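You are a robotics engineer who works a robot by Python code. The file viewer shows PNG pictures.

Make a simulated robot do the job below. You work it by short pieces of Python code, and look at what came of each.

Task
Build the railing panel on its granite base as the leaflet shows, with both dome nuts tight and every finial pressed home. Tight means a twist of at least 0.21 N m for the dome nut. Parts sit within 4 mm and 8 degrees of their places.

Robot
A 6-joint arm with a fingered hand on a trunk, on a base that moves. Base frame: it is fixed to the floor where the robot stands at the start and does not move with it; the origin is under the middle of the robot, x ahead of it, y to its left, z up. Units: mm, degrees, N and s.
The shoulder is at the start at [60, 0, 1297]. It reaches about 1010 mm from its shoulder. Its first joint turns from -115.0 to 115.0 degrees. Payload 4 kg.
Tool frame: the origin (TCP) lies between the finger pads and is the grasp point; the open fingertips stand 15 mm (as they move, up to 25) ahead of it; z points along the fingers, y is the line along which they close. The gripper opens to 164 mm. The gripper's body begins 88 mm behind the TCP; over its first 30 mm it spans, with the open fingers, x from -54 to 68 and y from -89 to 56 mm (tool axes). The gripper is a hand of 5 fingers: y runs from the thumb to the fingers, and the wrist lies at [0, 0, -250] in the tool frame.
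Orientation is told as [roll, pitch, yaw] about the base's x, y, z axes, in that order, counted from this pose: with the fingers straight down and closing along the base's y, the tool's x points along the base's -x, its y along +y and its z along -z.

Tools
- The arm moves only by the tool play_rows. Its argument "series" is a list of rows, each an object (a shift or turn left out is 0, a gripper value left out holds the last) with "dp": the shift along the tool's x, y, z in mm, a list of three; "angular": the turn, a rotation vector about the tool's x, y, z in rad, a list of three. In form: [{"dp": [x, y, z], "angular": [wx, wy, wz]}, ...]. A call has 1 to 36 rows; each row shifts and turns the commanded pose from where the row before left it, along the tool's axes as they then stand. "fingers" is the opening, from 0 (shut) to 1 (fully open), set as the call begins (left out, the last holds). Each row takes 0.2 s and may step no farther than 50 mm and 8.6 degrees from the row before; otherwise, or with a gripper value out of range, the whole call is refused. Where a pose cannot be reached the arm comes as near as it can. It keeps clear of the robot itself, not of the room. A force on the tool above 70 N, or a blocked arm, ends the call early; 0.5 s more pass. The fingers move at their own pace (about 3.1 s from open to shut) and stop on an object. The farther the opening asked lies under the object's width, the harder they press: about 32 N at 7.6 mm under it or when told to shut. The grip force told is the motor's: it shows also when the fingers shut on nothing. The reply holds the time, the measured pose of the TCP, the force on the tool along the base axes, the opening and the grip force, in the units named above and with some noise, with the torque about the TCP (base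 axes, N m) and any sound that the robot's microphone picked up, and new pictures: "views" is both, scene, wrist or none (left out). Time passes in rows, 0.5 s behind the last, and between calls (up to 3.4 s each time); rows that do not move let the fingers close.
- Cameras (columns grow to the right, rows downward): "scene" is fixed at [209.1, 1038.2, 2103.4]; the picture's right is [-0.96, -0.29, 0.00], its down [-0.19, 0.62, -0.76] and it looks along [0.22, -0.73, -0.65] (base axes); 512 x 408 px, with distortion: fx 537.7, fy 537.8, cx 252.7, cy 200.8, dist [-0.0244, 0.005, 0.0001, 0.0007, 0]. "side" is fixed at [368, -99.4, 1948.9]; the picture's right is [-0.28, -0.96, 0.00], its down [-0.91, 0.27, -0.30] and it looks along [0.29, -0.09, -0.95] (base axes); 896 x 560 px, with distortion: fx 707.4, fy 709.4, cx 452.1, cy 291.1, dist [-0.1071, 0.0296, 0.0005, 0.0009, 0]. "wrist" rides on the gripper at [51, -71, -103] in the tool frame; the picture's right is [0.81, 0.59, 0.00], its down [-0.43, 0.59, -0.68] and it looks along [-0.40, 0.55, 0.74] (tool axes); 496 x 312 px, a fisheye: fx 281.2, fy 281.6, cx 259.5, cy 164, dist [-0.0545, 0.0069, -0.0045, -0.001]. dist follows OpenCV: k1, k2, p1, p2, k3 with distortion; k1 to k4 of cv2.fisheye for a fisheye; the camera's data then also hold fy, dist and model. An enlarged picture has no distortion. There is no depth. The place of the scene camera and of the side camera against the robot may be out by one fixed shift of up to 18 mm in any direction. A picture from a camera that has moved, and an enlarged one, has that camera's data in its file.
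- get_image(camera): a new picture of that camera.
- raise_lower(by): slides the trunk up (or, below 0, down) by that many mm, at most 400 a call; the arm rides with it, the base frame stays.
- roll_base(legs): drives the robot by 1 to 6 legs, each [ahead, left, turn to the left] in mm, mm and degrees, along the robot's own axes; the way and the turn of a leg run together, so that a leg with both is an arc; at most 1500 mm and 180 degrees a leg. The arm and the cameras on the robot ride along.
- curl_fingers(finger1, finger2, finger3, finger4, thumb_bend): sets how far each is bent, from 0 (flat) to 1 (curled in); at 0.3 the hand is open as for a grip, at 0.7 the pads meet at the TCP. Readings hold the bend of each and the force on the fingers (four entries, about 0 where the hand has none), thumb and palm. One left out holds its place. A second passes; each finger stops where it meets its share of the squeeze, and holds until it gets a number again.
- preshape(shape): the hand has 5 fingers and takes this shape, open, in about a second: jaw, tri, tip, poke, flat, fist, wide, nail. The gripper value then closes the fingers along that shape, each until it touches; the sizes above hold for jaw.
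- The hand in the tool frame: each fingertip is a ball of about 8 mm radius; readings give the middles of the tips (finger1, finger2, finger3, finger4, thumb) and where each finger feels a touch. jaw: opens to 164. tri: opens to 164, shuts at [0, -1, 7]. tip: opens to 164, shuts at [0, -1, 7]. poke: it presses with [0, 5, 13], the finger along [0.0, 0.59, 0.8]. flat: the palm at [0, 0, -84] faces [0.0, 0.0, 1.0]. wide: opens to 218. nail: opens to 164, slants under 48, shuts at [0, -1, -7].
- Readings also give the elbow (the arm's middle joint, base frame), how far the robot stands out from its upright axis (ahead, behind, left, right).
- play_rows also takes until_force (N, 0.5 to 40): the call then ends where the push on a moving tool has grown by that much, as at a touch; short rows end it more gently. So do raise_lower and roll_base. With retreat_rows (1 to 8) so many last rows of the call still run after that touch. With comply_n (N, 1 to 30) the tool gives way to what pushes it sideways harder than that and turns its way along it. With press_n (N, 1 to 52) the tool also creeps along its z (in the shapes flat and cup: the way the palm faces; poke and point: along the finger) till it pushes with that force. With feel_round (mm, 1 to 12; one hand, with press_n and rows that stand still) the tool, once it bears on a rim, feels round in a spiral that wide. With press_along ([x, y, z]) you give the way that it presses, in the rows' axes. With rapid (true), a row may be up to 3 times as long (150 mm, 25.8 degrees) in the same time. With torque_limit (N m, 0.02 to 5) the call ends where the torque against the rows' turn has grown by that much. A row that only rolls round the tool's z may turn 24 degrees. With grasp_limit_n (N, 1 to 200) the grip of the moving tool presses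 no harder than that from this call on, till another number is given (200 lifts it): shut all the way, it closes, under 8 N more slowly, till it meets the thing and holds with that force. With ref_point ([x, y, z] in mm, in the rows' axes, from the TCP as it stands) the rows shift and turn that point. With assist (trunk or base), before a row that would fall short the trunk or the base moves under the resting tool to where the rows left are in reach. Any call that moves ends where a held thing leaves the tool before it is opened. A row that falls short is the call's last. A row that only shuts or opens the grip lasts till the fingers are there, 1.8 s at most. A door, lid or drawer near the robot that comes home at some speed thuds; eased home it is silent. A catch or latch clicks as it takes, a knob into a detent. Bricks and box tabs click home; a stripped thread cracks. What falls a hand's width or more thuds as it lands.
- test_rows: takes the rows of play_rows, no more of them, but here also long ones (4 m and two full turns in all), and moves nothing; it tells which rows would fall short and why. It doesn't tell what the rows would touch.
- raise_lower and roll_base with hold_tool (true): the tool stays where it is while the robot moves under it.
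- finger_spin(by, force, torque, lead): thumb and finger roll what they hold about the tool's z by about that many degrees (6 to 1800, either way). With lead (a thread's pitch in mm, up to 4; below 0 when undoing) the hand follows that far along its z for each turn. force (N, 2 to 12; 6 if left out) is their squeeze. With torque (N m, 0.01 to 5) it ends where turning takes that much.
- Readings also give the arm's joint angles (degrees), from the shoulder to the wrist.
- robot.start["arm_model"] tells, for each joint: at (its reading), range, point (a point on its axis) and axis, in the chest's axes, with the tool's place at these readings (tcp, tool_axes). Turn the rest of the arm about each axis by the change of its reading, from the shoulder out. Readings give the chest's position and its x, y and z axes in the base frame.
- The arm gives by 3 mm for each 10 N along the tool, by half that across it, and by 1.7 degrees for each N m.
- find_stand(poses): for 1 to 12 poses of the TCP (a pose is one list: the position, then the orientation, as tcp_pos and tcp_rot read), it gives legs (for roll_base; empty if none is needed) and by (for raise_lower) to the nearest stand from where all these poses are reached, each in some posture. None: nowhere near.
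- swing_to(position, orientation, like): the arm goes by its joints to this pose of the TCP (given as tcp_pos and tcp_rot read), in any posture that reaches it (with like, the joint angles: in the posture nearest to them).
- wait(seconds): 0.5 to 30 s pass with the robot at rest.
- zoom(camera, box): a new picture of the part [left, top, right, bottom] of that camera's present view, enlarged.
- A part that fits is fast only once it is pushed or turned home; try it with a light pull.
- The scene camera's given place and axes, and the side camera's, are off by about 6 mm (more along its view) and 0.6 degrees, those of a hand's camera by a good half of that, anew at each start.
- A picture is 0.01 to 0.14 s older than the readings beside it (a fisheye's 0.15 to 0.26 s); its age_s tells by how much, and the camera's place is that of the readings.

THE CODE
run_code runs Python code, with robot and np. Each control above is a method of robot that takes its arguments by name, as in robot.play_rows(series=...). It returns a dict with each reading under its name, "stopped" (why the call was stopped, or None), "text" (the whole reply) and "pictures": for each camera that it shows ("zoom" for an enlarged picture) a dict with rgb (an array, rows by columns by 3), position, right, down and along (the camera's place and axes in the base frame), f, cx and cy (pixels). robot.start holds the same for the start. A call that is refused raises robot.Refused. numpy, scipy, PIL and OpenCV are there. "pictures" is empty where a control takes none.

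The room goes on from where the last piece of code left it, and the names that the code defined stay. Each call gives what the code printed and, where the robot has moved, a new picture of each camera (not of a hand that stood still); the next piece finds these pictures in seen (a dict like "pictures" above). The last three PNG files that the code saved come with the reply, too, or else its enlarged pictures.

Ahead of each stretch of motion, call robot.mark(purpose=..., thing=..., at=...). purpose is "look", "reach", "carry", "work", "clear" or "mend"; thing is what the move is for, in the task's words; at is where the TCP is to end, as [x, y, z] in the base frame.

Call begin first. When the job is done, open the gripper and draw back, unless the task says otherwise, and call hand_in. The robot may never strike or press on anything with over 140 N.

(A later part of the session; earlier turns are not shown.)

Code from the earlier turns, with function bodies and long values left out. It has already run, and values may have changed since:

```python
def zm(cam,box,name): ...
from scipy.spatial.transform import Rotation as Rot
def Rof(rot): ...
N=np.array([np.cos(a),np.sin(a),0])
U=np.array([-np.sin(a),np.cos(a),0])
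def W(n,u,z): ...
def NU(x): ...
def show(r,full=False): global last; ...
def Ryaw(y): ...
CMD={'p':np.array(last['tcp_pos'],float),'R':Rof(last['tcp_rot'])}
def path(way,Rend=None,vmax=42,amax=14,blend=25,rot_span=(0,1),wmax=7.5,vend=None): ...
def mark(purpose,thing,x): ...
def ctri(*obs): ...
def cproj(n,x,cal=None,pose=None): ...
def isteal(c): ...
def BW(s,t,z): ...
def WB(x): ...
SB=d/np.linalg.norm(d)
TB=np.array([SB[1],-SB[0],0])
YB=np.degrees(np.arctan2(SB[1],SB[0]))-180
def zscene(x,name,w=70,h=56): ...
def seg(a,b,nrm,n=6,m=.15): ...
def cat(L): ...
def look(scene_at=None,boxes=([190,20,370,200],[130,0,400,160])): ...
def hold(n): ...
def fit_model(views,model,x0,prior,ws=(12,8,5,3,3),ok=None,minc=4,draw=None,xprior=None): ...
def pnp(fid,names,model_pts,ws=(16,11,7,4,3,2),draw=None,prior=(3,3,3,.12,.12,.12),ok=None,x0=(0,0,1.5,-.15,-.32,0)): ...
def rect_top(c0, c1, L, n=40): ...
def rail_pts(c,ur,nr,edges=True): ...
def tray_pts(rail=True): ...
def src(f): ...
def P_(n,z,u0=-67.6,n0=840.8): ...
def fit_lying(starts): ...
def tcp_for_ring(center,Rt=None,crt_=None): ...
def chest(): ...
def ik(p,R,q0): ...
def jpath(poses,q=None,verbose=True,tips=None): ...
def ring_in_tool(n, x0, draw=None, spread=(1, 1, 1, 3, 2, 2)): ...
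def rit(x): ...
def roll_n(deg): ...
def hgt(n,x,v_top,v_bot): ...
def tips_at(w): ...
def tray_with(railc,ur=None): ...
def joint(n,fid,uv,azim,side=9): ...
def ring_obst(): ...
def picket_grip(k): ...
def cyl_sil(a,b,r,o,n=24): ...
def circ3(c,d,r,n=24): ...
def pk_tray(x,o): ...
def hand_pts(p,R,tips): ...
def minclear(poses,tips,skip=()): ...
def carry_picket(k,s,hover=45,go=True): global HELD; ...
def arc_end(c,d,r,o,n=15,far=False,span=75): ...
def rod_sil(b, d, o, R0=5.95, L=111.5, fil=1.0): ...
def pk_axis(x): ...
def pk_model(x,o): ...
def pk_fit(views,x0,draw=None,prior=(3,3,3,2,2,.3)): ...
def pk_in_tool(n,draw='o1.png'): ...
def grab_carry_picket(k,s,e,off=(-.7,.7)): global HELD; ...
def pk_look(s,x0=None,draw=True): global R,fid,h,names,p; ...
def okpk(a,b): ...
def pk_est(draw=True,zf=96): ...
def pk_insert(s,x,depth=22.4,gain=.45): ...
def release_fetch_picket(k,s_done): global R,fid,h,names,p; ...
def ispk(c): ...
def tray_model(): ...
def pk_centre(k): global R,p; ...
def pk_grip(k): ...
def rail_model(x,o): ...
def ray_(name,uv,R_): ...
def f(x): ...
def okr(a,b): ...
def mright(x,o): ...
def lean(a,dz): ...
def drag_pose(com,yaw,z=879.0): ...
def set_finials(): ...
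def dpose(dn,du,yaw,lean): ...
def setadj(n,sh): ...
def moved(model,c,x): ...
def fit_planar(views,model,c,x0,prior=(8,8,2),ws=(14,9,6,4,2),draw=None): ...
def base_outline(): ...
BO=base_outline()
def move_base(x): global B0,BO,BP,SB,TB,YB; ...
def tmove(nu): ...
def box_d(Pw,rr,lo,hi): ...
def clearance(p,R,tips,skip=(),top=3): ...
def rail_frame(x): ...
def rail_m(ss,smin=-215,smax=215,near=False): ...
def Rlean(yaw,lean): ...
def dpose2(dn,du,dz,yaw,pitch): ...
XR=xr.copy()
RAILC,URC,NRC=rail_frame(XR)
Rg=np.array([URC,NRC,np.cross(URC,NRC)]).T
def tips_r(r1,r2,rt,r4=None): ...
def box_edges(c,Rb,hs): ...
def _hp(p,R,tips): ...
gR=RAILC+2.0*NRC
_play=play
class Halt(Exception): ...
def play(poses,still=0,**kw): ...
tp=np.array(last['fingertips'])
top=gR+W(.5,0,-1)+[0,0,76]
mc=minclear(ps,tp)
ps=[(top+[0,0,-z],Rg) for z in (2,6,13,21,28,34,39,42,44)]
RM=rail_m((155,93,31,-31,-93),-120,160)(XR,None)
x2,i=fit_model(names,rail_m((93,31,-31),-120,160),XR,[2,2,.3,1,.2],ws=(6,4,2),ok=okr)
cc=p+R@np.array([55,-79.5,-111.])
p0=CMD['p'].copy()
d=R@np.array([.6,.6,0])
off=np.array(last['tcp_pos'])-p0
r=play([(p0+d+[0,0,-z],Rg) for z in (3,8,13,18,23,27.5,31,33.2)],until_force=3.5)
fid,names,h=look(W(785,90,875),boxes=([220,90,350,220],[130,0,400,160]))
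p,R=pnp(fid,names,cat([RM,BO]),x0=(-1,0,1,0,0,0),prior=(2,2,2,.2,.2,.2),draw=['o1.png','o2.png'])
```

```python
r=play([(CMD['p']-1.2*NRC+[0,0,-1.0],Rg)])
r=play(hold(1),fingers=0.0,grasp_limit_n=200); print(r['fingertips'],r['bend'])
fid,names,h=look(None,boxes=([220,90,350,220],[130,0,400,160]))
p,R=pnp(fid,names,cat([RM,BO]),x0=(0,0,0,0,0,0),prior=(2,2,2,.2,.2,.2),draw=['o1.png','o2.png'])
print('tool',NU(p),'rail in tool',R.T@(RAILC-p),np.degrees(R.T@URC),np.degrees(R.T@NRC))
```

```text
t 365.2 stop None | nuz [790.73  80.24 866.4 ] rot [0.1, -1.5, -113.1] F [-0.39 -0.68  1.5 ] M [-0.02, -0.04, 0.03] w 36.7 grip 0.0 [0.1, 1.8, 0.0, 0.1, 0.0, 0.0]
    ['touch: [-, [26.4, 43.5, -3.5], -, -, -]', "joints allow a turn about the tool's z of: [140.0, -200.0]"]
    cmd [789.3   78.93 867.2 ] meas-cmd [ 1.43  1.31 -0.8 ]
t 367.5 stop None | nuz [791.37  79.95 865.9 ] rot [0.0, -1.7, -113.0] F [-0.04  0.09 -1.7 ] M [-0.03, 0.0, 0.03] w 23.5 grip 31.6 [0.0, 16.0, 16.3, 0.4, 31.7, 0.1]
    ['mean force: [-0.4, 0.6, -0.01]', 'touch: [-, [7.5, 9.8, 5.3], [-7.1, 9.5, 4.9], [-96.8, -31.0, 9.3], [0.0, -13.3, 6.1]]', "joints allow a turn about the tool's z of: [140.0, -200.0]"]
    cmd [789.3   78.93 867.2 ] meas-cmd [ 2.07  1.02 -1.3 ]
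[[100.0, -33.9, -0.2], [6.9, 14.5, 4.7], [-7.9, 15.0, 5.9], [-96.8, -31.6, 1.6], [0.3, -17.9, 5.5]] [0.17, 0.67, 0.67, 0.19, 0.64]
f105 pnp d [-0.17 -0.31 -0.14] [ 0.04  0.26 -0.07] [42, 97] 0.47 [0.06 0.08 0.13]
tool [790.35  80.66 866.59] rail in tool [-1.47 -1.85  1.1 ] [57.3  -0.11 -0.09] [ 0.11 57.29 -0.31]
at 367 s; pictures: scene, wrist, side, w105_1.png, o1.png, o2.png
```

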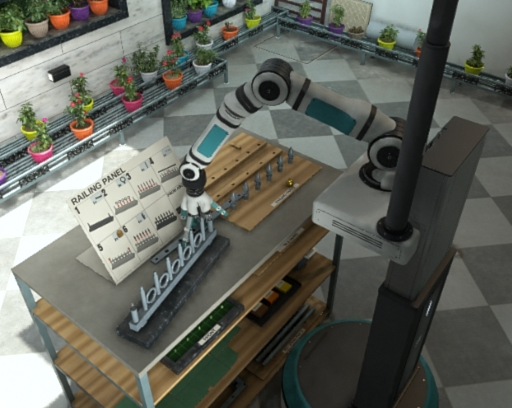

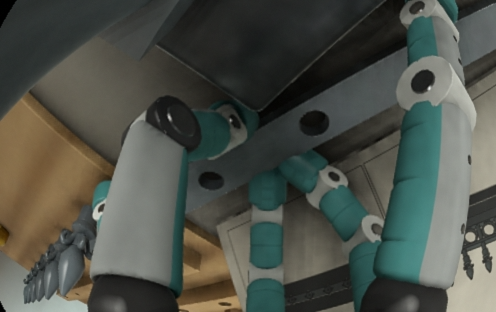

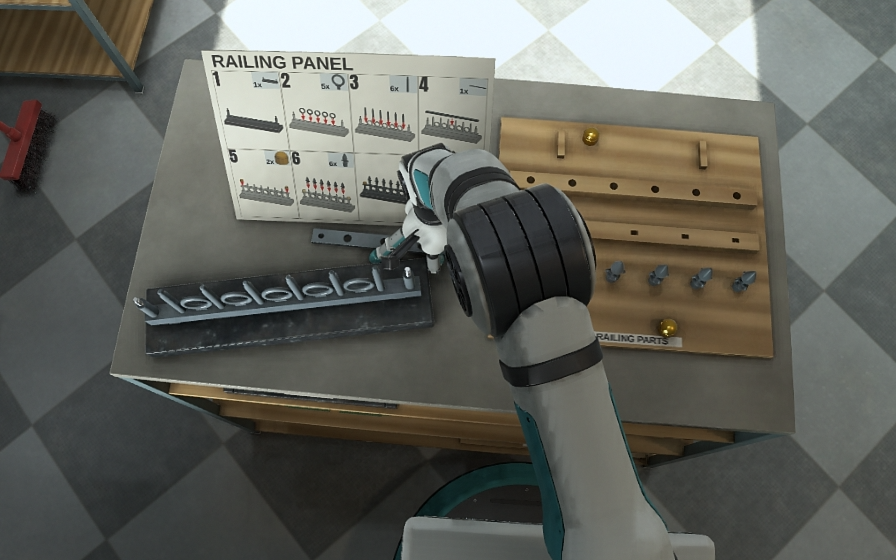

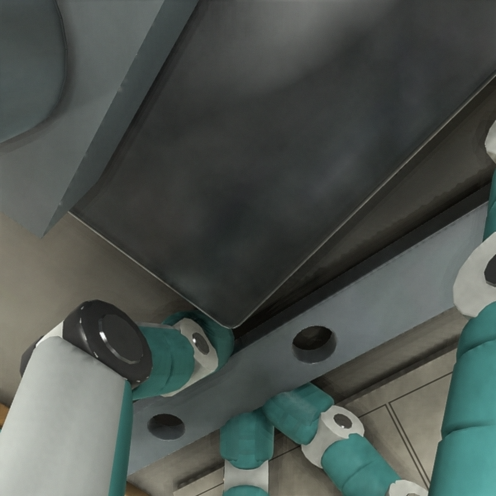

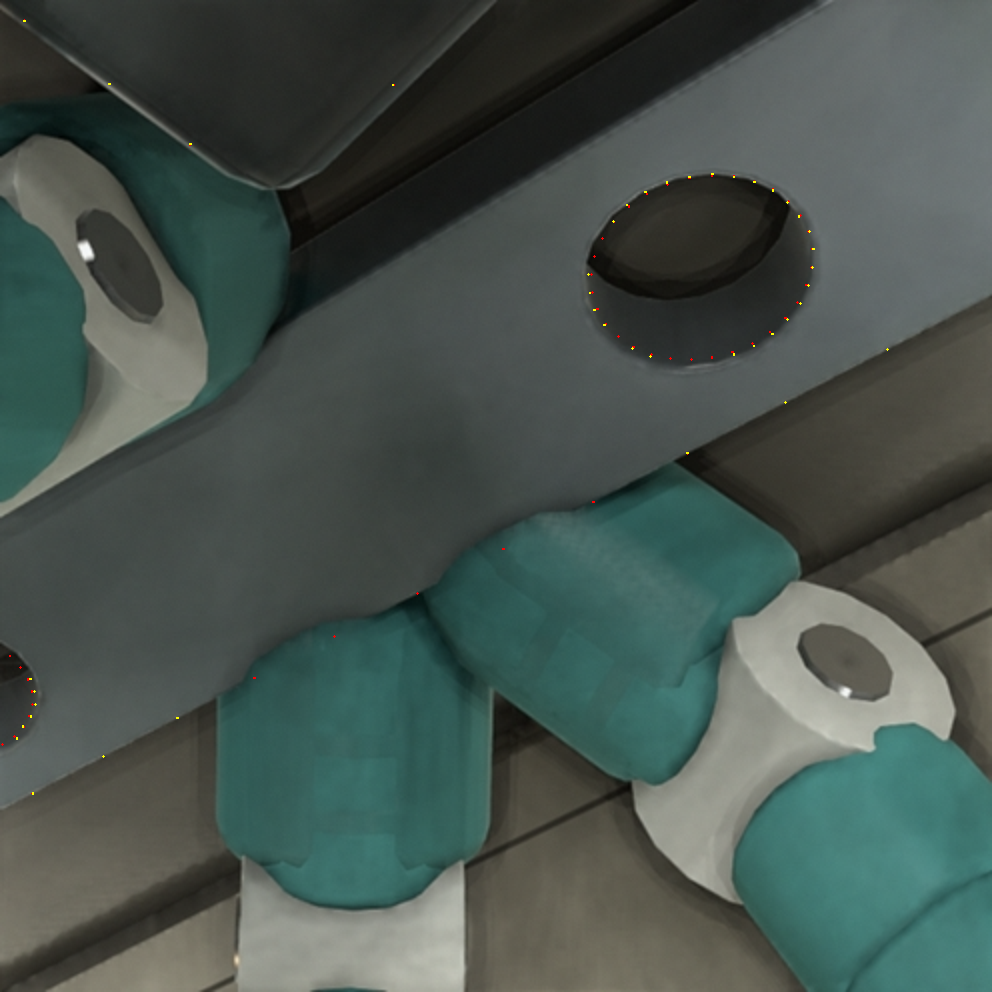

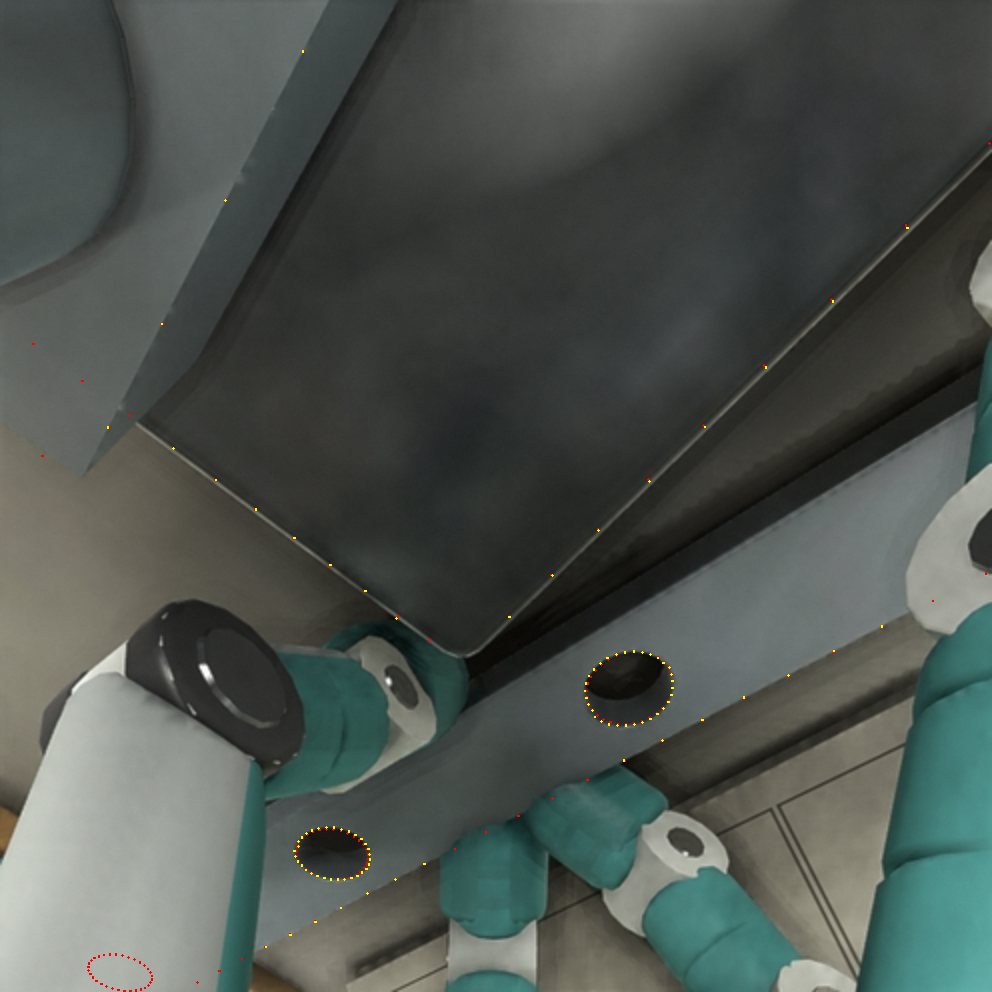

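```python
p0=CMD['p'].copy(); R0_=CMD['R'].copy(); DT=p-p0; tp=np.array(last['fingertips'])
def lp(z,n,yaw,pitch): return (p0+n*N+[0,0,z],Rot.from_rotvec(np.radians(pitch)*np.cross([0,0,1.],U)).as_matrix()@Rot.from_euler('z',yaw,degrees=True).as_matrix()@R0_)
ps=[lp(*a) for a in ((2,.5,0,0),(4.5,1.8,.5,-.2),(7,3.5,1.2,-.5),(10,5.5,1.9,-.9),(14,7.5,2.4,-1.3),(18.5,9,2.4,-1.64),(22,10,2.4,-1.64))]
for a,b in ps: print(clearance(a+DT,b,tp))
mark('carry','top rail',BW(0,0,60))
r=play(ps,still=2); print(r['fingertips'],r['bend'])
fid,names,h=look(W(785,90,885),boxes=([220,90,350,220],[130,0,400,160]))
zscene(W(785,-100,885),'hz',w=60,h=48); zm('side',[300,220,560,340],'sd_rail'); setadj('sd_rail',(0.38,0.67))
```

```text
[('granite', 3.6), ('postR', 4.8), ('set-155', 5.8)]
[('granite', 3.9), ('postR', 4.1), ('set-155', 7.1)]
[('postR', 3.0), ('granite', 4.3), ('leaflet', 8.1)]
[('postR', 2.0), ('granite', 5.0), ('leaflet', 7.7)]
[('postR', 2.4), ('granite', 6.1), ('leaflet', 7.8)]
[('postR', 4.9), ('leaflet', 8.7), ('granite', 8.8)]
[('postR', 7.5), ('leaflet', 9.6), ('granite', 11.2)]
t 369.6 stop None | nuz [801.6   79.73 890.5 ] rot [-0.1, 0.0, -110.6] F [-0.16 -0.7  -4.4 ] M [0.03, -0.04, 0.02] w 23.3 grip 31.8 [0.1, 17.9, 17.3, 0.0, 35.3, 0.0]
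    ['mean force: [-0.22, -0.16, -5.55]', 'touch: [-, [8.4, 10.4, 5.3], [-8.4, 8.3, 4.3], -, [0.2, -14.8, 5.7]]', "joints allow a turn about the tool's z of: [150.0, -190.0]"]
    cmd [799.3   78.93 889.2 ] meas-cmd [2.3 0.8 1.3]
[[100.0, -33.9, -0.2], [8.3, 13.6, 4.8], [-7.8, 14.2, 4.7], [-89.8, -28.3, 5.4], [-0.4, -19.8, 6.5]] [0.17, 0.67, 0.67, 0.27, 0.64]
at 370 s; pictures: scene, wrist, side, h106.png, hz.png, sd_rail.png
```

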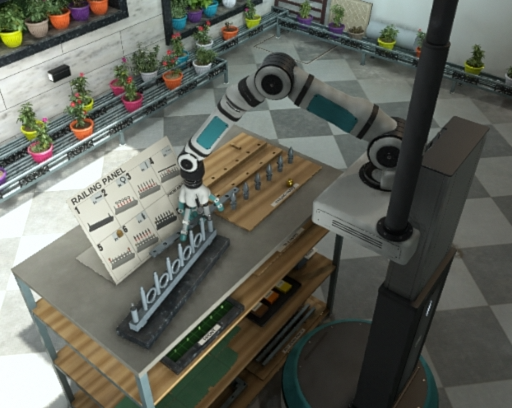

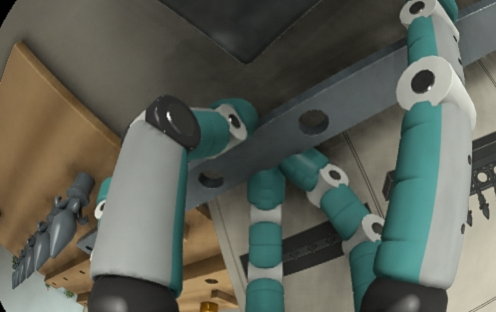

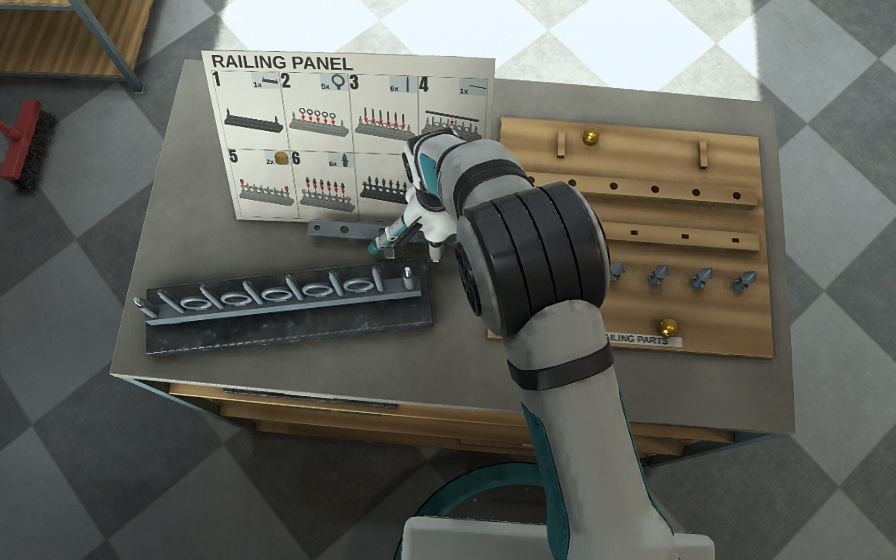

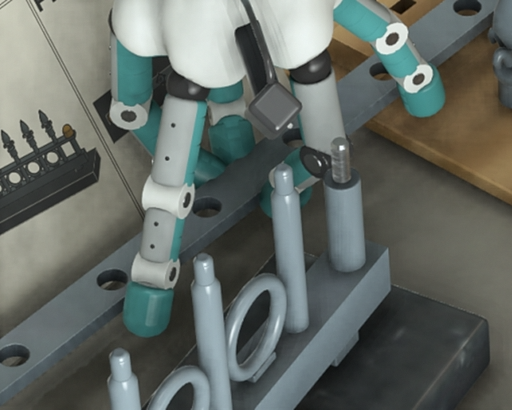

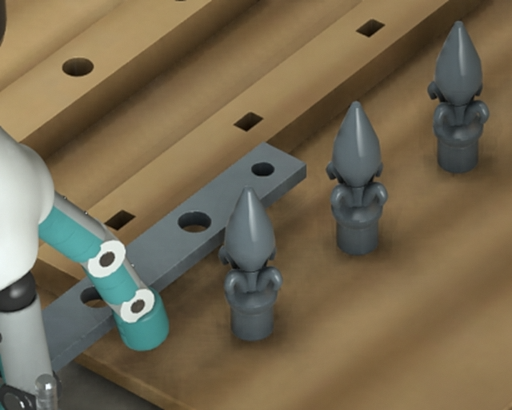

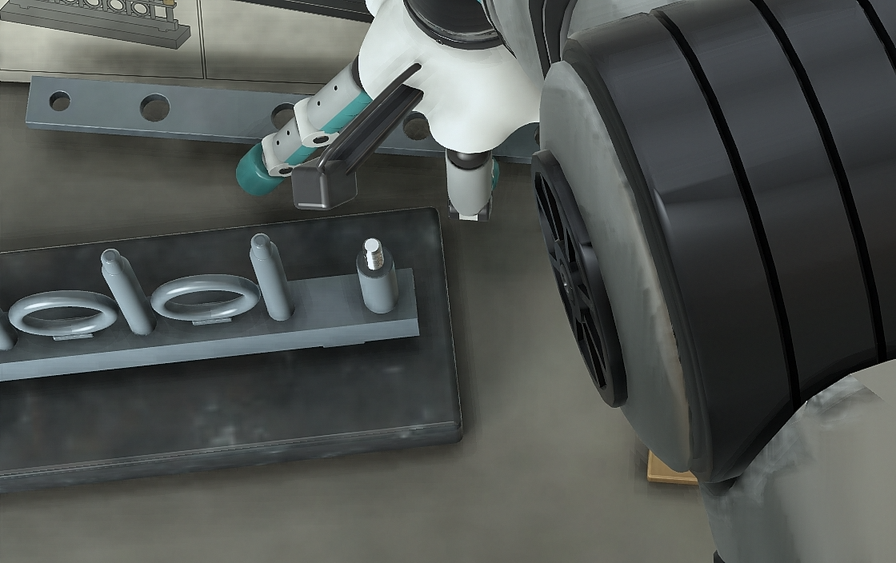

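```python
def rail6(c,Rr,ss,smin,smax,edges=(1,),ends=()):
    ur,nr=Rr[:,0],Rr[:,1]; L=[]
    for s in ss:
        th=np.linspace(0,2*np.pi,32,endpoint=False); d=np.outer(np.cos(th),ur)+np.outer(np.sin(th),nr); L.append((c+s*ur+(4.65 if abs(s)==200 else 6.65)*d,d))
    for k in edges: L.append(seg(c+smax*ur+k*12*nr,c+smin*ur+k*12*nr,k*nr,50,.01))
    if 0 in edges: L.pop()
    for k in ends: L.append(seg(c+k*215*ur-12*nr,c+k*215*ur+12*nr,k*ur,6,.1))
    return cat(L)
def rail_in_tool(names,p,R,x0=(-1.2,-1.9,1.2,0,0,0),draw=None,prior=(2,2,2,1.5,1.5,1)):
    def m(x,o):
        c=p+R@x[:3]; Rr=R@Rot.from_rotvec(np.radians(x[3:])).as_matrix()
        a=rail6(c,Rr,(93,31,-31),-60,130); b=seg(c+130*Rr[:,0]-12*Rr[:,1]+7.8*Rr[:,2],c-40*Rr[:,0]-12*Rr[:,1]+7.8*Rr[:,2],-Rr[:,1],50,.01)
        return cat([a,b])
    x,i=fit_model(names,m,x0,prior,ws=(12,8,5,3,2),ok=okr,draw=draw); print('rail in tool',x,i); return x
p,R=pnp(fid,names,BO,x0=(-1,0,1,0,0,0),prior=(1.5,1.5,1.5,.15,.15,.15)); print(NU(p))
xt_=rail_in_tool(names,p,R,draw=['o1.png','o2.png'])
setadj('hz',(.38,0)); setadj(h,(.38,0))
def rail_world(views,c0,R0_,ss=(200,155,93,-93,-155,-200),draw=None,prior=(3,3,3,.5,1.5,1)):
    def m(x,o): return rail6(c0+R0_@x[:3],R0_@Rot.from_rotvec(np.radians(x[3:])).as_matrix(),ss,-215,215)
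    x,i=fit_model(views,m,np.zeros(6),prior,ws=(12,8,5,3,2),ok=okr,draw=draw); print('rail fit',x,i)
    return c0+R0_@x[:3],R0_@Rot.from_rotvec(np.radians(x[3:])).as_matrix()
c0=p+R@xt_[:3]; Rr=R@Rot.from_rotvec(np.radians(xt_[3:])).as_matrix()
c1,R1=rail_world(['sd_rail','hz',h],c0,Rr,draw=['o4.png','o3.png','o5.png'])
print('ends',NU(c1+200*R1[:,0]),NU(c1-200*R1[:,0]),'| wrist',NU(c0+200*Rr[:,0]),NU(c0-200*Rr[:,0]))
```

```text
f106 pnp d [-0.56  0.17 -0.63] [0.08 0.04 0.03] [0, 26] 0.19 [0.15 0.18 0.34]
[800.63  80.56 891.03]
rail in tool [-2.01 -1.29  3.04 -1.86  0.18  0.17] {'n': [53, 110], 'med': 0.43, 'sd': array([0.07, 0.11, 0.2 , 0.5 , 0.22, 0.12])}
rail fit [ 0.43 -0.58 -2.46 -0.13  0.7  -0.37] {'n': [119, 100, 116], 'med': 0.4, 'sd': array([0.08, 0.08, 0.12, 0.41, 0.04, 0.02])}
ends [798.   278.95 893.58] [ 799.39 -121.    887.29] | wrist [800.   278.55 888.72] [ 798.68 -121.45  887.26]
at 370 s; pictures: o4.png, o3.png, o5.png
```

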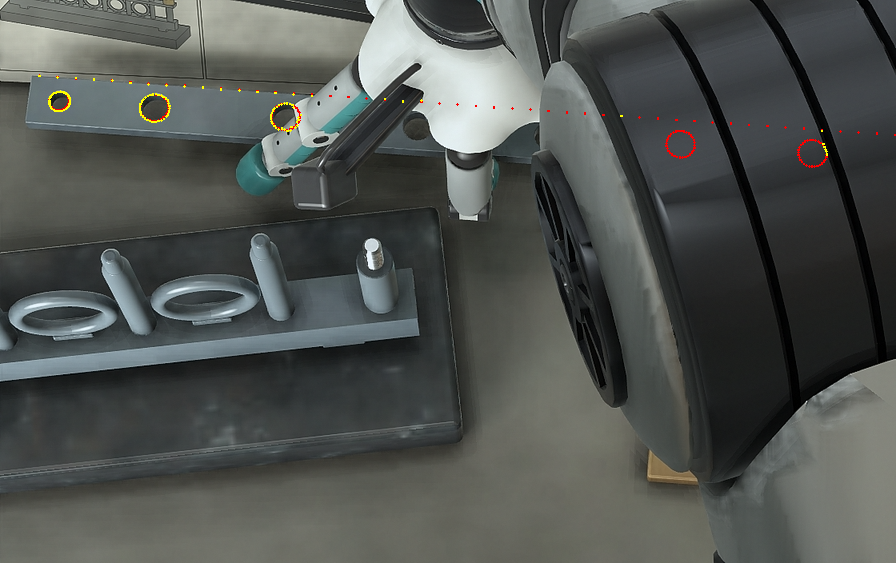

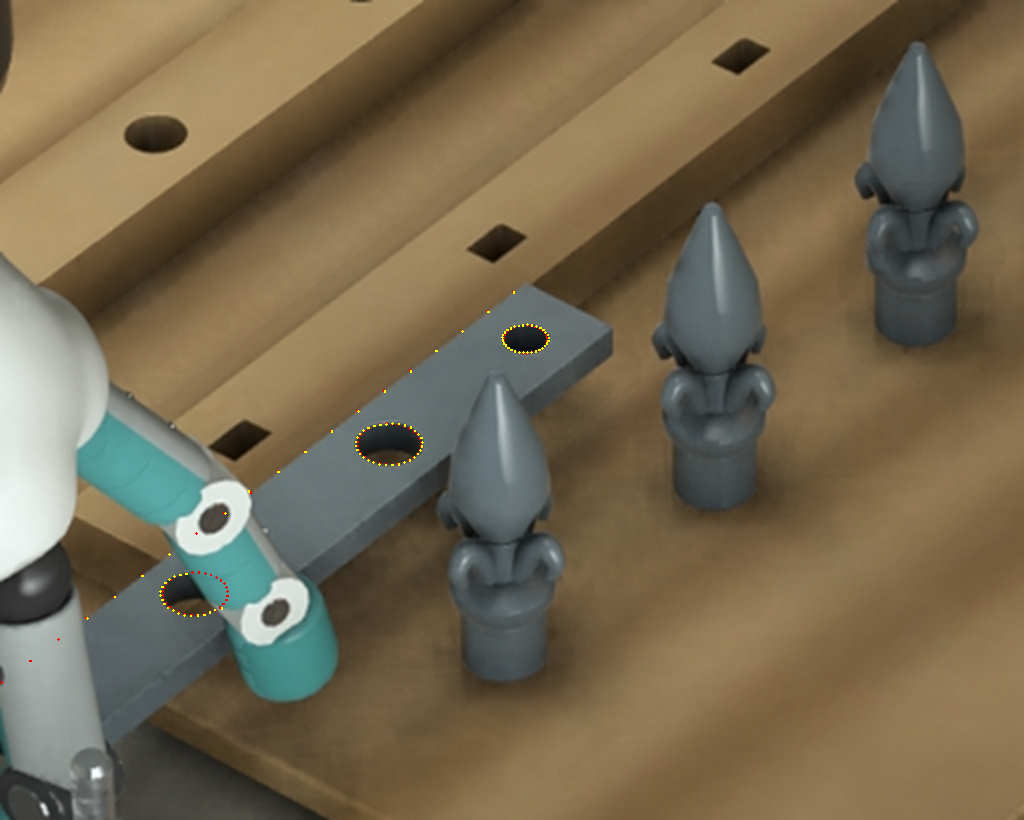

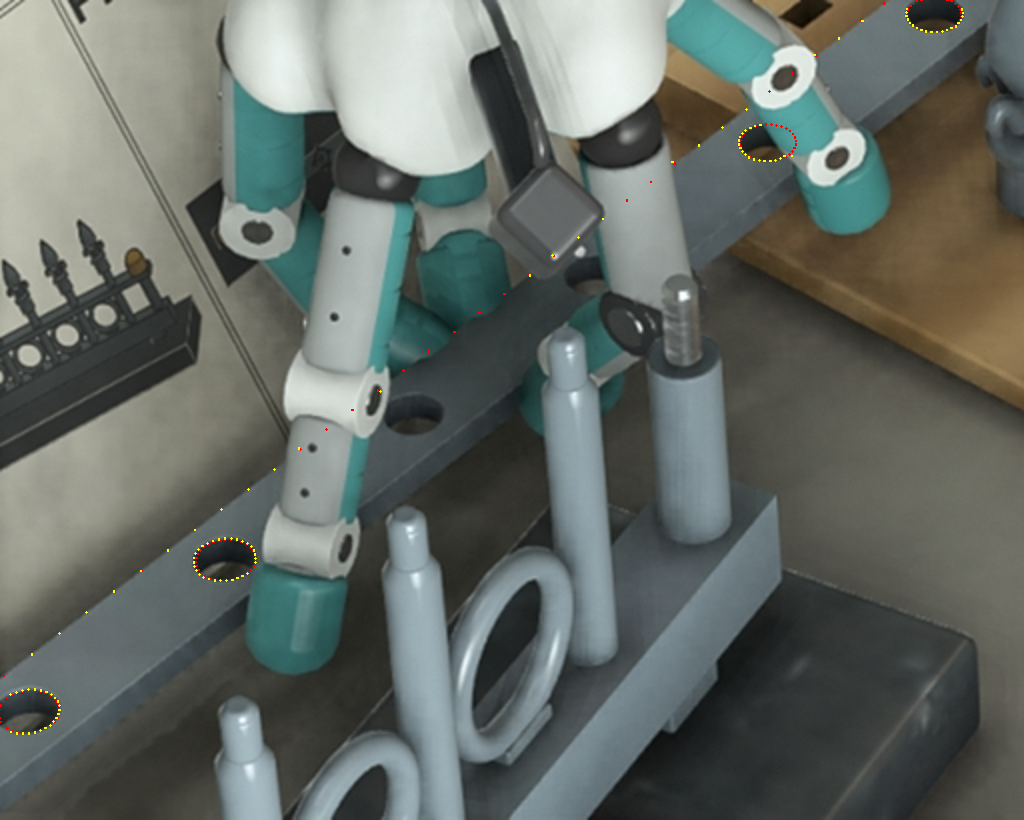

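```python
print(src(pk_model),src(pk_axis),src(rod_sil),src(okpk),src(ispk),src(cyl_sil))
zm('side',[125,255,285,355],'sdL'); zm('side',[270,240,430,340],'sdR')
zscene(BW(125,0,45),'scL',w=80,h=64); zscene(BW(0,0,45),'scM',w=80,h=64); zscene(BW(-125,0,45),'scR',w=80,h=64)
for n in ('sdL','sdR'): setadj(n,(.38,.67))
for n in ('scL','scM','scR'): setadj(n,(.38,0))
```

```text
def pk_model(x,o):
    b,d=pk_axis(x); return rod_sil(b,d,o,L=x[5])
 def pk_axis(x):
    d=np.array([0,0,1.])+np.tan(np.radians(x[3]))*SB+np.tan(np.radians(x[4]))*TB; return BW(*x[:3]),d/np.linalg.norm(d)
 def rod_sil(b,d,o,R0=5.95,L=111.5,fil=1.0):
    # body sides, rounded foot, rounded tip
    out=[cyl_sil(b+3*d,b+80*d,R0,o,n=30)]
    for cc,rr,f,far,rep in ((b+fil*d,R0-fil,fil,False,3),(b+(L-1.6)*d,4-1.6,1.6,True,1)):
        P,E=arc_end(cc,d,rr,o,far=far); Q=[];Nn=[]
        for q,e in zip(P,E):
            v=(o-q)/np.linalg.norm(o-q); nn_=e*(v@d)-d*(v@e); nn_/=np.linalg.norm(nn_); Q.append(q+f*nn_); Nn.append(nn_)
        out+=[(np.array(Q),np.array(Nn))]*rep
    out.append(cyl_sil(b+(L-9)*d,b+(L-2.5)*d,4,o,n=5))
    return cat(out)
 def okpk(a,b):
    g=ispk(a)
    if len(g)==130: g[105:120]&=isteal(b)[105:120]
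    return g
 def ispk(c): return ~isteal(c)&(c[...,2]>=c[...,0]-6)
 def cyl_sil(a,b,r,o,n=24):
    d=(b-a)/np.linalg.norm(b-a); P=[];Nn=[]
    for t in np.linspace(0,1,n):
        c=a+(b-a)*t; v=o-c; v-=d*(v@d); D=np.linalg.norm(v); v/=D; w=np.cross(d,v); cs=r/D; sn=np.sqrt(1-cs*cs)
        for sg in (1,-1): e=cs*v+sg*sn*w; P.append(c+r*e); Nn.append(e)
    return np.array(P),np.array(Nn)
at 370 s; pictures: scL.png, scM.png, scR.png
```

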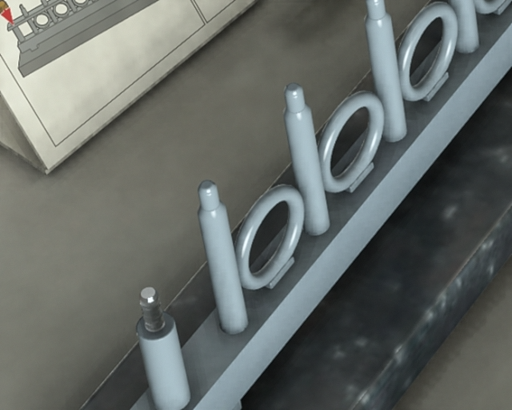

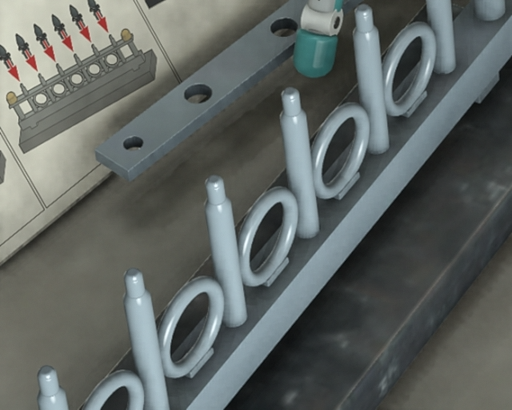

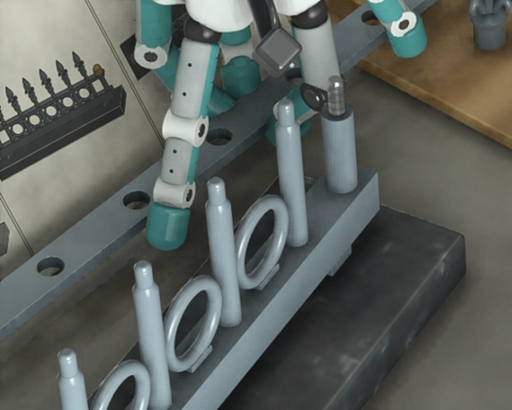

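```python
def set_picket(s):
    def m(x,o):
        a=BW(s+x[0],x[1],0); b=BW(s+x[2],x[3],89.6+x[4]); d=(b-a)/np.linalg.norm(b-a)
        P,Nn=rod_sil(b-112*d,d,o,L=112); i=np.r_[16:60,105:len(P)]
        P2,N2=cyl_sil(b-30*d,b-16*d,5.95,o,n=8); return np.vstack([P[i],P2]),np.vstack([Nn[i],N2])
    return m
def post_m(s):
    def m(x,o):
        a=BW(s+x[0],x[1],0); up=np.array([0,0,1.])
        return cat([cyl_sil(a+4*up,a+46*up,8,o,n=16),cyl_sil(a+53*up,a+66*up,4,o,n=8)])
    return m
okb=lambda a,b:(a[...,2]>=a[...,0]-4)&~isteal(a)&~isteal(b)&(a.sum(-1)>b.sum(-1)-20)
TIPS={}
for s,vs in ((155,['sdL','scL']),(93,['sdL','scL']),(31,['sdL','scM']),(-31,['sdR','scM']),(-93,['sdR','scR']),(-155,['sdR','scR'])):
    x,i=fit_model(vs,set_picket(s),[0,0,0,0,0],[1,1,3,3,1],ws=(8,5,3,2),ok=okb,draw=['o1.png','o2.png'] if s==155 else None); TIPS[s]=x; print(s,x,i['n'],i['med'])
for s,vs in ((200,['sdL','scL']),(-200,['sdR','scR'])):
    x,i=fit_model(vs,post_m(s),[0,0],[2,2],ws=(8,5,3,2),ok=okr,draw=['o3.png'] if s==-200 else None); TIPS[s]=x; print(s,x,i['n'],i['med'])
```

```text
155 [-0.06 -0.26 -0.38 -0.43 -0.22] [79, 84] 0.41
93 [ 0.26 -0.42 -0.07 -0.66 -0.68] [77, 75] 0.27
31 [ 0.24 -0.42 -0.31 -0.88 -0.19] [73, 78] 0.35
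-31 [ 0.33  0.12 -0.12 -0.34 -0.38] [76, 80] 0.34
-93 [ 0.21  0.28 -0.07 -0.06 -0.08] [71, 80] 0.31
-155 [ 0.19  0.46 -0.23 -1.06 -0.28] [79, 58] 0.21
200 [ 0.12 -0.35] [48, 48] 0.2
-200 [-0.06  0.2 ] [48, 48] 0.18
at 370 s; pictures: o1.png, o2.png, o3.png
```

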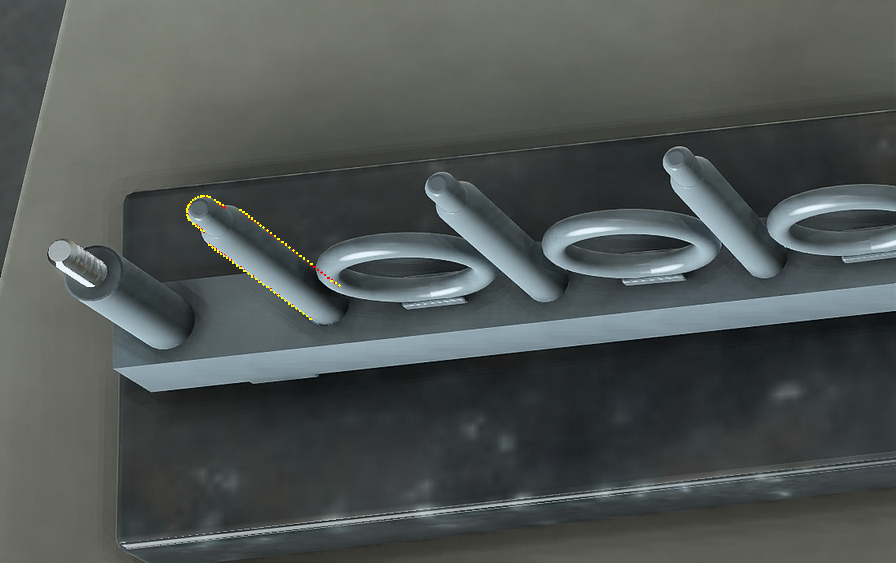

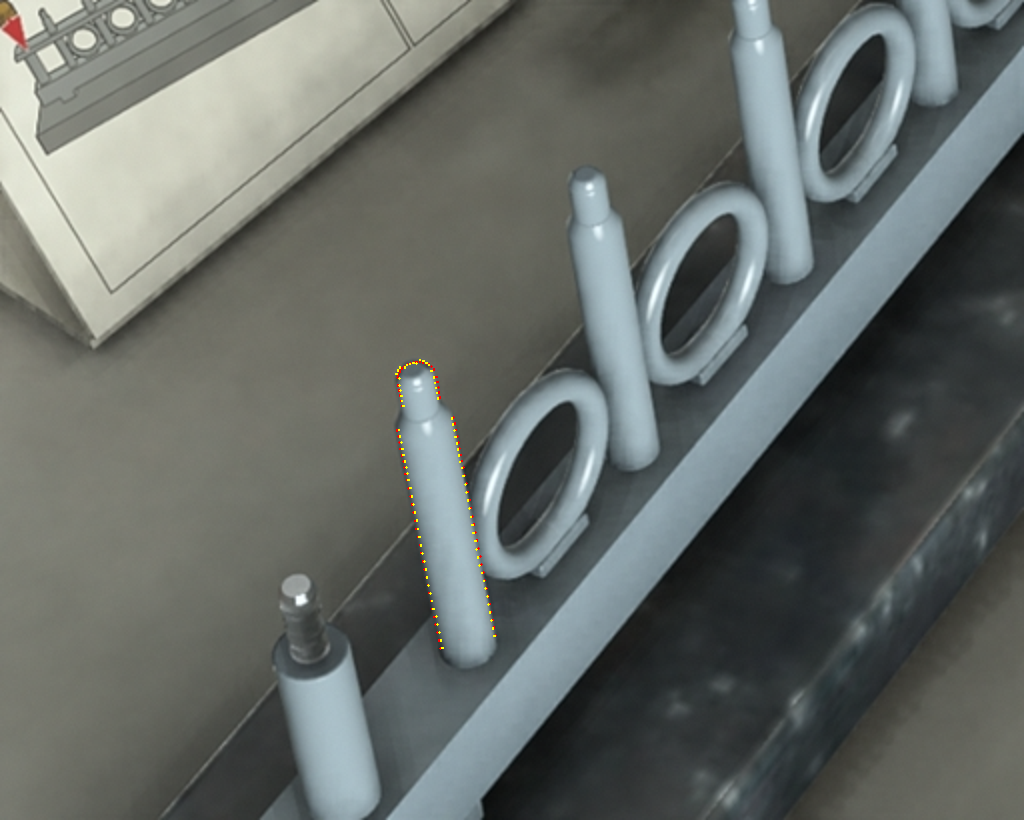

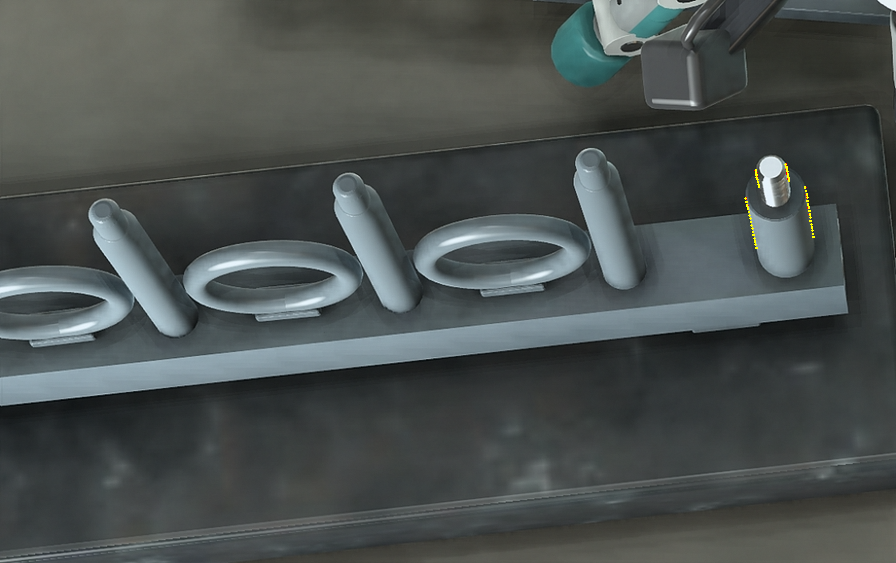

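```python
rt=np.array([-1.5,-1.8,1.0])
def pitchR(yaw,pitch,roll=0): return Ryaw(yaw)@Rot.from_euler('y',-pitch,degrees=True).as_matrix()@Rot.from_euler('x',roll,degrees=True).as_matrix()
Rb=pitchR(YB-.1,0.9); print('left end dz',200*Rb[2,0],Rb[:,0]@SB)
DT=W(1.0,1.2,1.6)
tgt=BW(0,-.3,89.6+6+7.8)-Rb@rt-DT
p0=CMD['p'].copy()
ps=path([p0+W(3,5,75),W(790,165,1046),tgt+[0,0,27],tgt],Rb,vmax=30,amax=6,vend=4,blend=[50,70,22],rot_span=(.45,.92))
HELD=[((s,-1.8,5),11) for s in range(-205,206,10)]; tp=np.array(last['fingertips'])
print(len(ps)); 
for a,b in ps[::2]: print(NU(a).round(0),clearance(a+DT,b,tp,top=2))
HELD=[]
```

```text
left end dz -3.141463462364135 0.9998751095828478
19
[799.  79. 893.] [('fin1s0', 10.7), ('postR', 12.0)]
[800.  81. 919.] [('fin1a', 17.0), ('fin2a', 19.1)]
[800.  95. 967.] [('postR', 31.0), ('fin1d', 35.8)]
[ 795.  132. 1012.] [('set-155', 53.6), ('postR', 57.0)]
[ 775.  179. 1041.] [('set-155', 53.7), ('postR', 58.2)]
[ 740.  226. 1046.] [('set-93', 36.4), ('set-155', 36.9)]
[ 705.  270. 1047.] [('set-31', 28.1), ('set-155', 29.6)]
[ 679.  302. 1046.] [('set155', 22.8), ('set93', 23.7)]
[ 669.  314. 1029.] [('set155', 5.8), ('set93', 6.8)]
[ 669.  314. 1020.] [('set155', -3.6), ('set93', -2.7)]
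at 370 s; pictures: none, as the robot has not moved
```

```python
r=play(ps,still=2); print(r['fingertips'])
def rail_look(draw=True):
    global fid,names,h,p,R,c1,R1
    p_=np.array(last['tcp_pos']); R_=Rof(last['tcp_rot'])
    fid,names,h=look(None,boxes=([220,70,350,200],[130,0,400,160]))
    zm('side',[105,235,265,335],'sdL'); zm('side',[320,215,480,315],'sdR'); z_=WB(p_)[2]-15
    zscene(BW(150,0,z_),'scL',w=70,h=56); zscene(BW(-150,0,z_),'scR',w=70,h=56)
    for n in ('sdL','sdR'): setadj(n,(.38,.67))
    for n in ('scL','scR'): setadj(n,(.38,0))
    c1,R1=rail_world(['sdL','sdR','scL','scR'],p_+R_@rt,R_@Rot.from_euler('y',.9,degrees=True).as_matrix(),draw=['o5.png','o1.png','o2.png','o3.png'] if draw else None)
    print('ends in B',WB(c1+200*R1[:,0]),WB(c1-200*R1[:,0]),'roll',np.degrees(R1[2,1]))
rail_look()
```

```text
t 373.9 stop None | nuz [ 672.08  313.19 1020.1 ] rot [0.0, -0.9, -100.2] F [-0.18  0.47 -5.7 ] M [0.04, -0.05, 0.02] w 23.4 grip 32.1 [0.0, 18.5, 17.7, 0.0, 36.4, 0.0]
    ['mean force: [0.1, 0.01, -5.49]', 'touch: [-, [10.4, 9.5, 5.7], [-10.0, 9.0, 5.3], -, [-0.2, -14.6, 6.2]]', "joints allow a turn about the tool's z of: [130.0, -210.0]"]
    cmd [ 668.76  314.18 1019.78] meas-cmd [ 3.32 -0.99  0.32]
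[[100.0, -33.9, -0.2], [10.2, 13.5, 5.4], [-10.1, 14.6, 5.4], [-89.8, -28.3, 5.4], [-0.4, -20.1, 6.3]]
rail fit [ 1.15 -2.04  0.14 -0.24  0.24 -0.41] {'n': [89, 75, 113, 100], 'med': 0.57, 'sd': array([0.04, 0.05, 0.09, 0.42, 0.03, 0.02])}
ends in B [198.58  -0.84 102.81] [-201.42   -0.08  101.13] roll 0.2380442265598017
at 374 s; pictures: scene, wrist, side, o1.png, o2.png, o3.png
```

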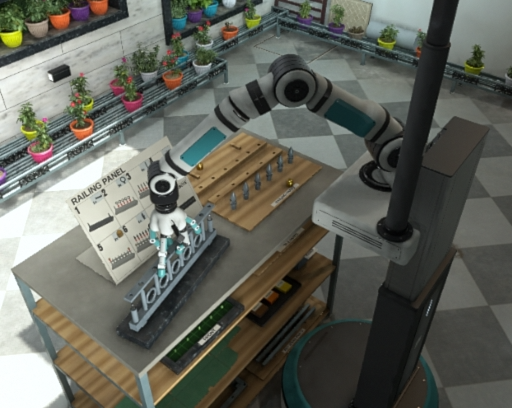

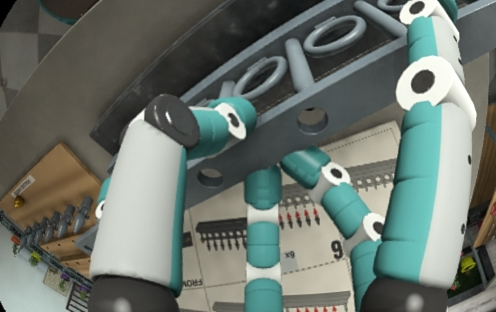

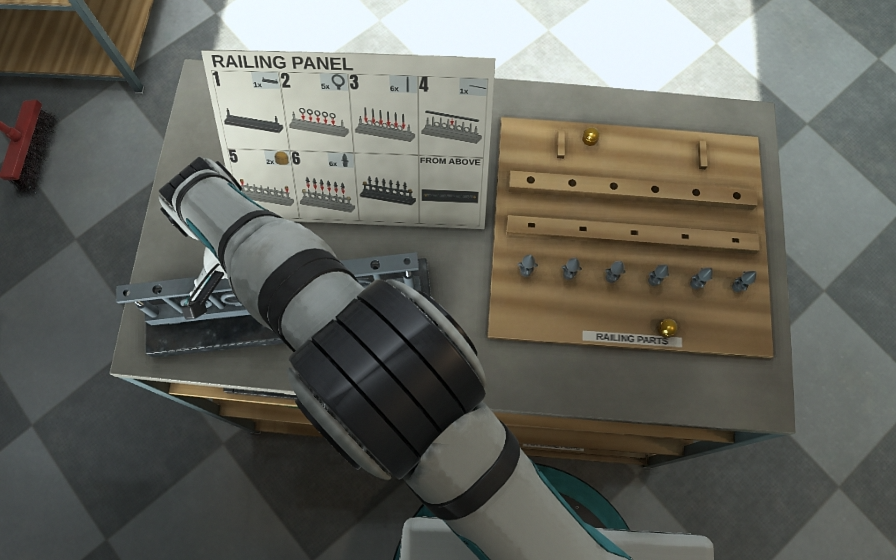

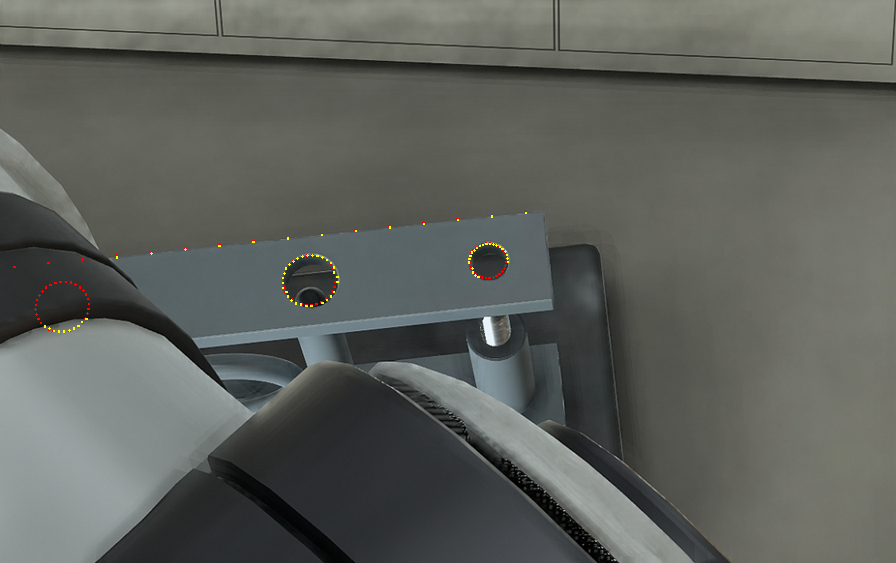

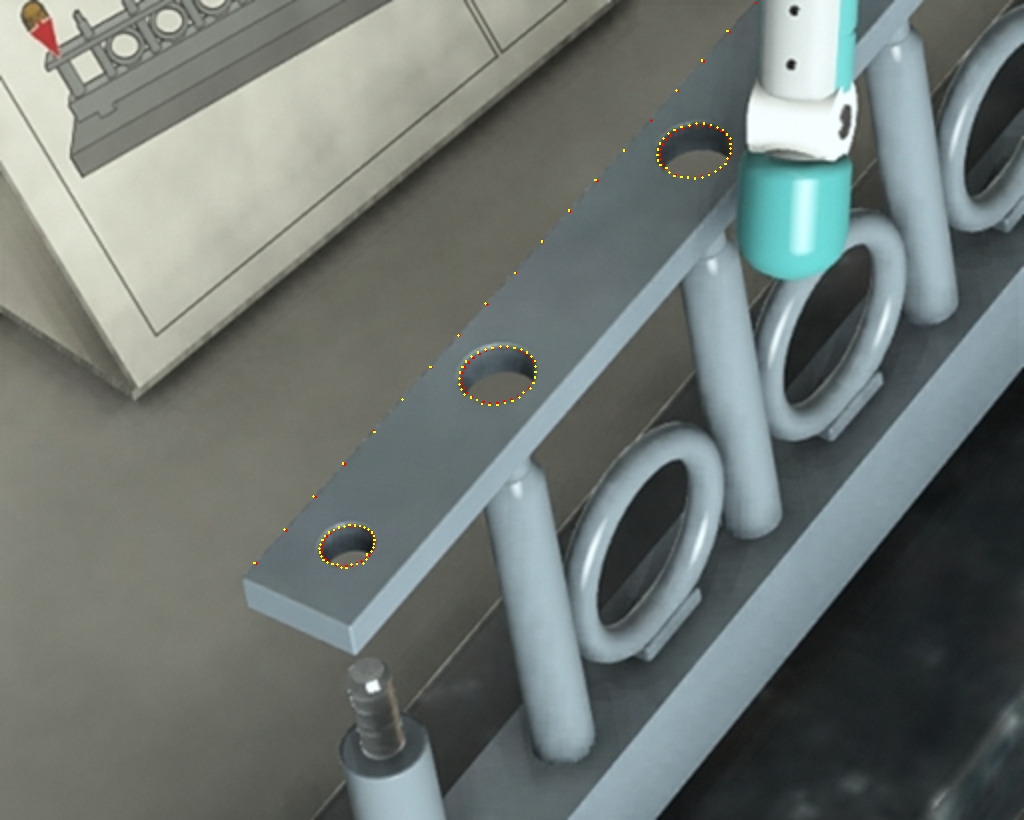

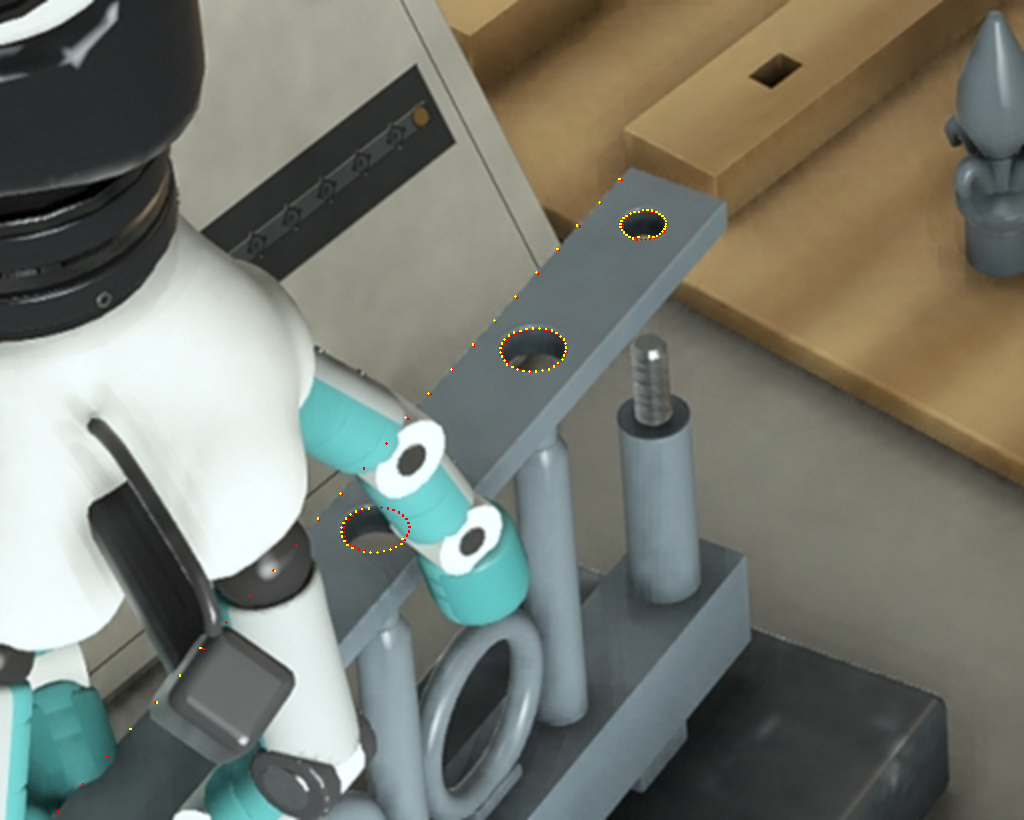

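```python
p0=CMD['p'].copy(); c=1.6*SB+.15*TB; R2=pitchR(YB-.15,1.1); off=np.array(last['tcp_pos'])-p0
mark('work','top rail',BW(0,0,59))
ps=[(p0+f*c+[0,0,-z],R2) for f,z in ((.7,1),(1,2.5),(1,5),(1,9),(1,13),(1,16.5),(1,19.5),(1,22))]
r=play(ps,until_force=5,still=0); print(r['fingertips'])
if r['stopped']: CMD['p']=np.array(r['tcp_pos'])-off
rail_look()
```

```text
t 375.9 stop None | nuz [670.9  316.06 998.7 ] rot [0.0, -0.9, -100.2] F [ 0.6   0.12 -6.  ] M [0.05, -0.05, 0.0] w 23.4 grip 32.2 [0.0, 18.9, 18.8, 0.0, 37.5, 0.1]
    ['touch: [-, [10.1, 8.1, 6.1], [-9.5, 8.8, 5.1], -, [0.2, -15.2, 5.5]]', "joints allow a turn about the tool's z of: [130.0, -210.0]"]
    cmd [668.61 315.78 997.78] meas-cmd [2.28 0.27 0.92]
[[100.0, -33.9, -0.2], [10.2, 13.5, 5.4], [-10.2, 13.4, 5.2], [-89.8, -28.3, 5.4], [-0.4, -20.1, 6.3]]
rail fit [ 0.62 -2.4  -0.11  0.04  0.24 -0.21] {'n': [82, 76, 114, 100], 'med': 0.55, 'sd': array([0.04, 0.05, 0.09, 0.41, 0.03, 0.02])}
ends in B [201.08  -1.15  81.67] [-198.91   -1.79   79.98] roll -0.04093093375526912
at 376 s; pictures: scene, wrist, side, o1.png, o2.png, o3.png
```

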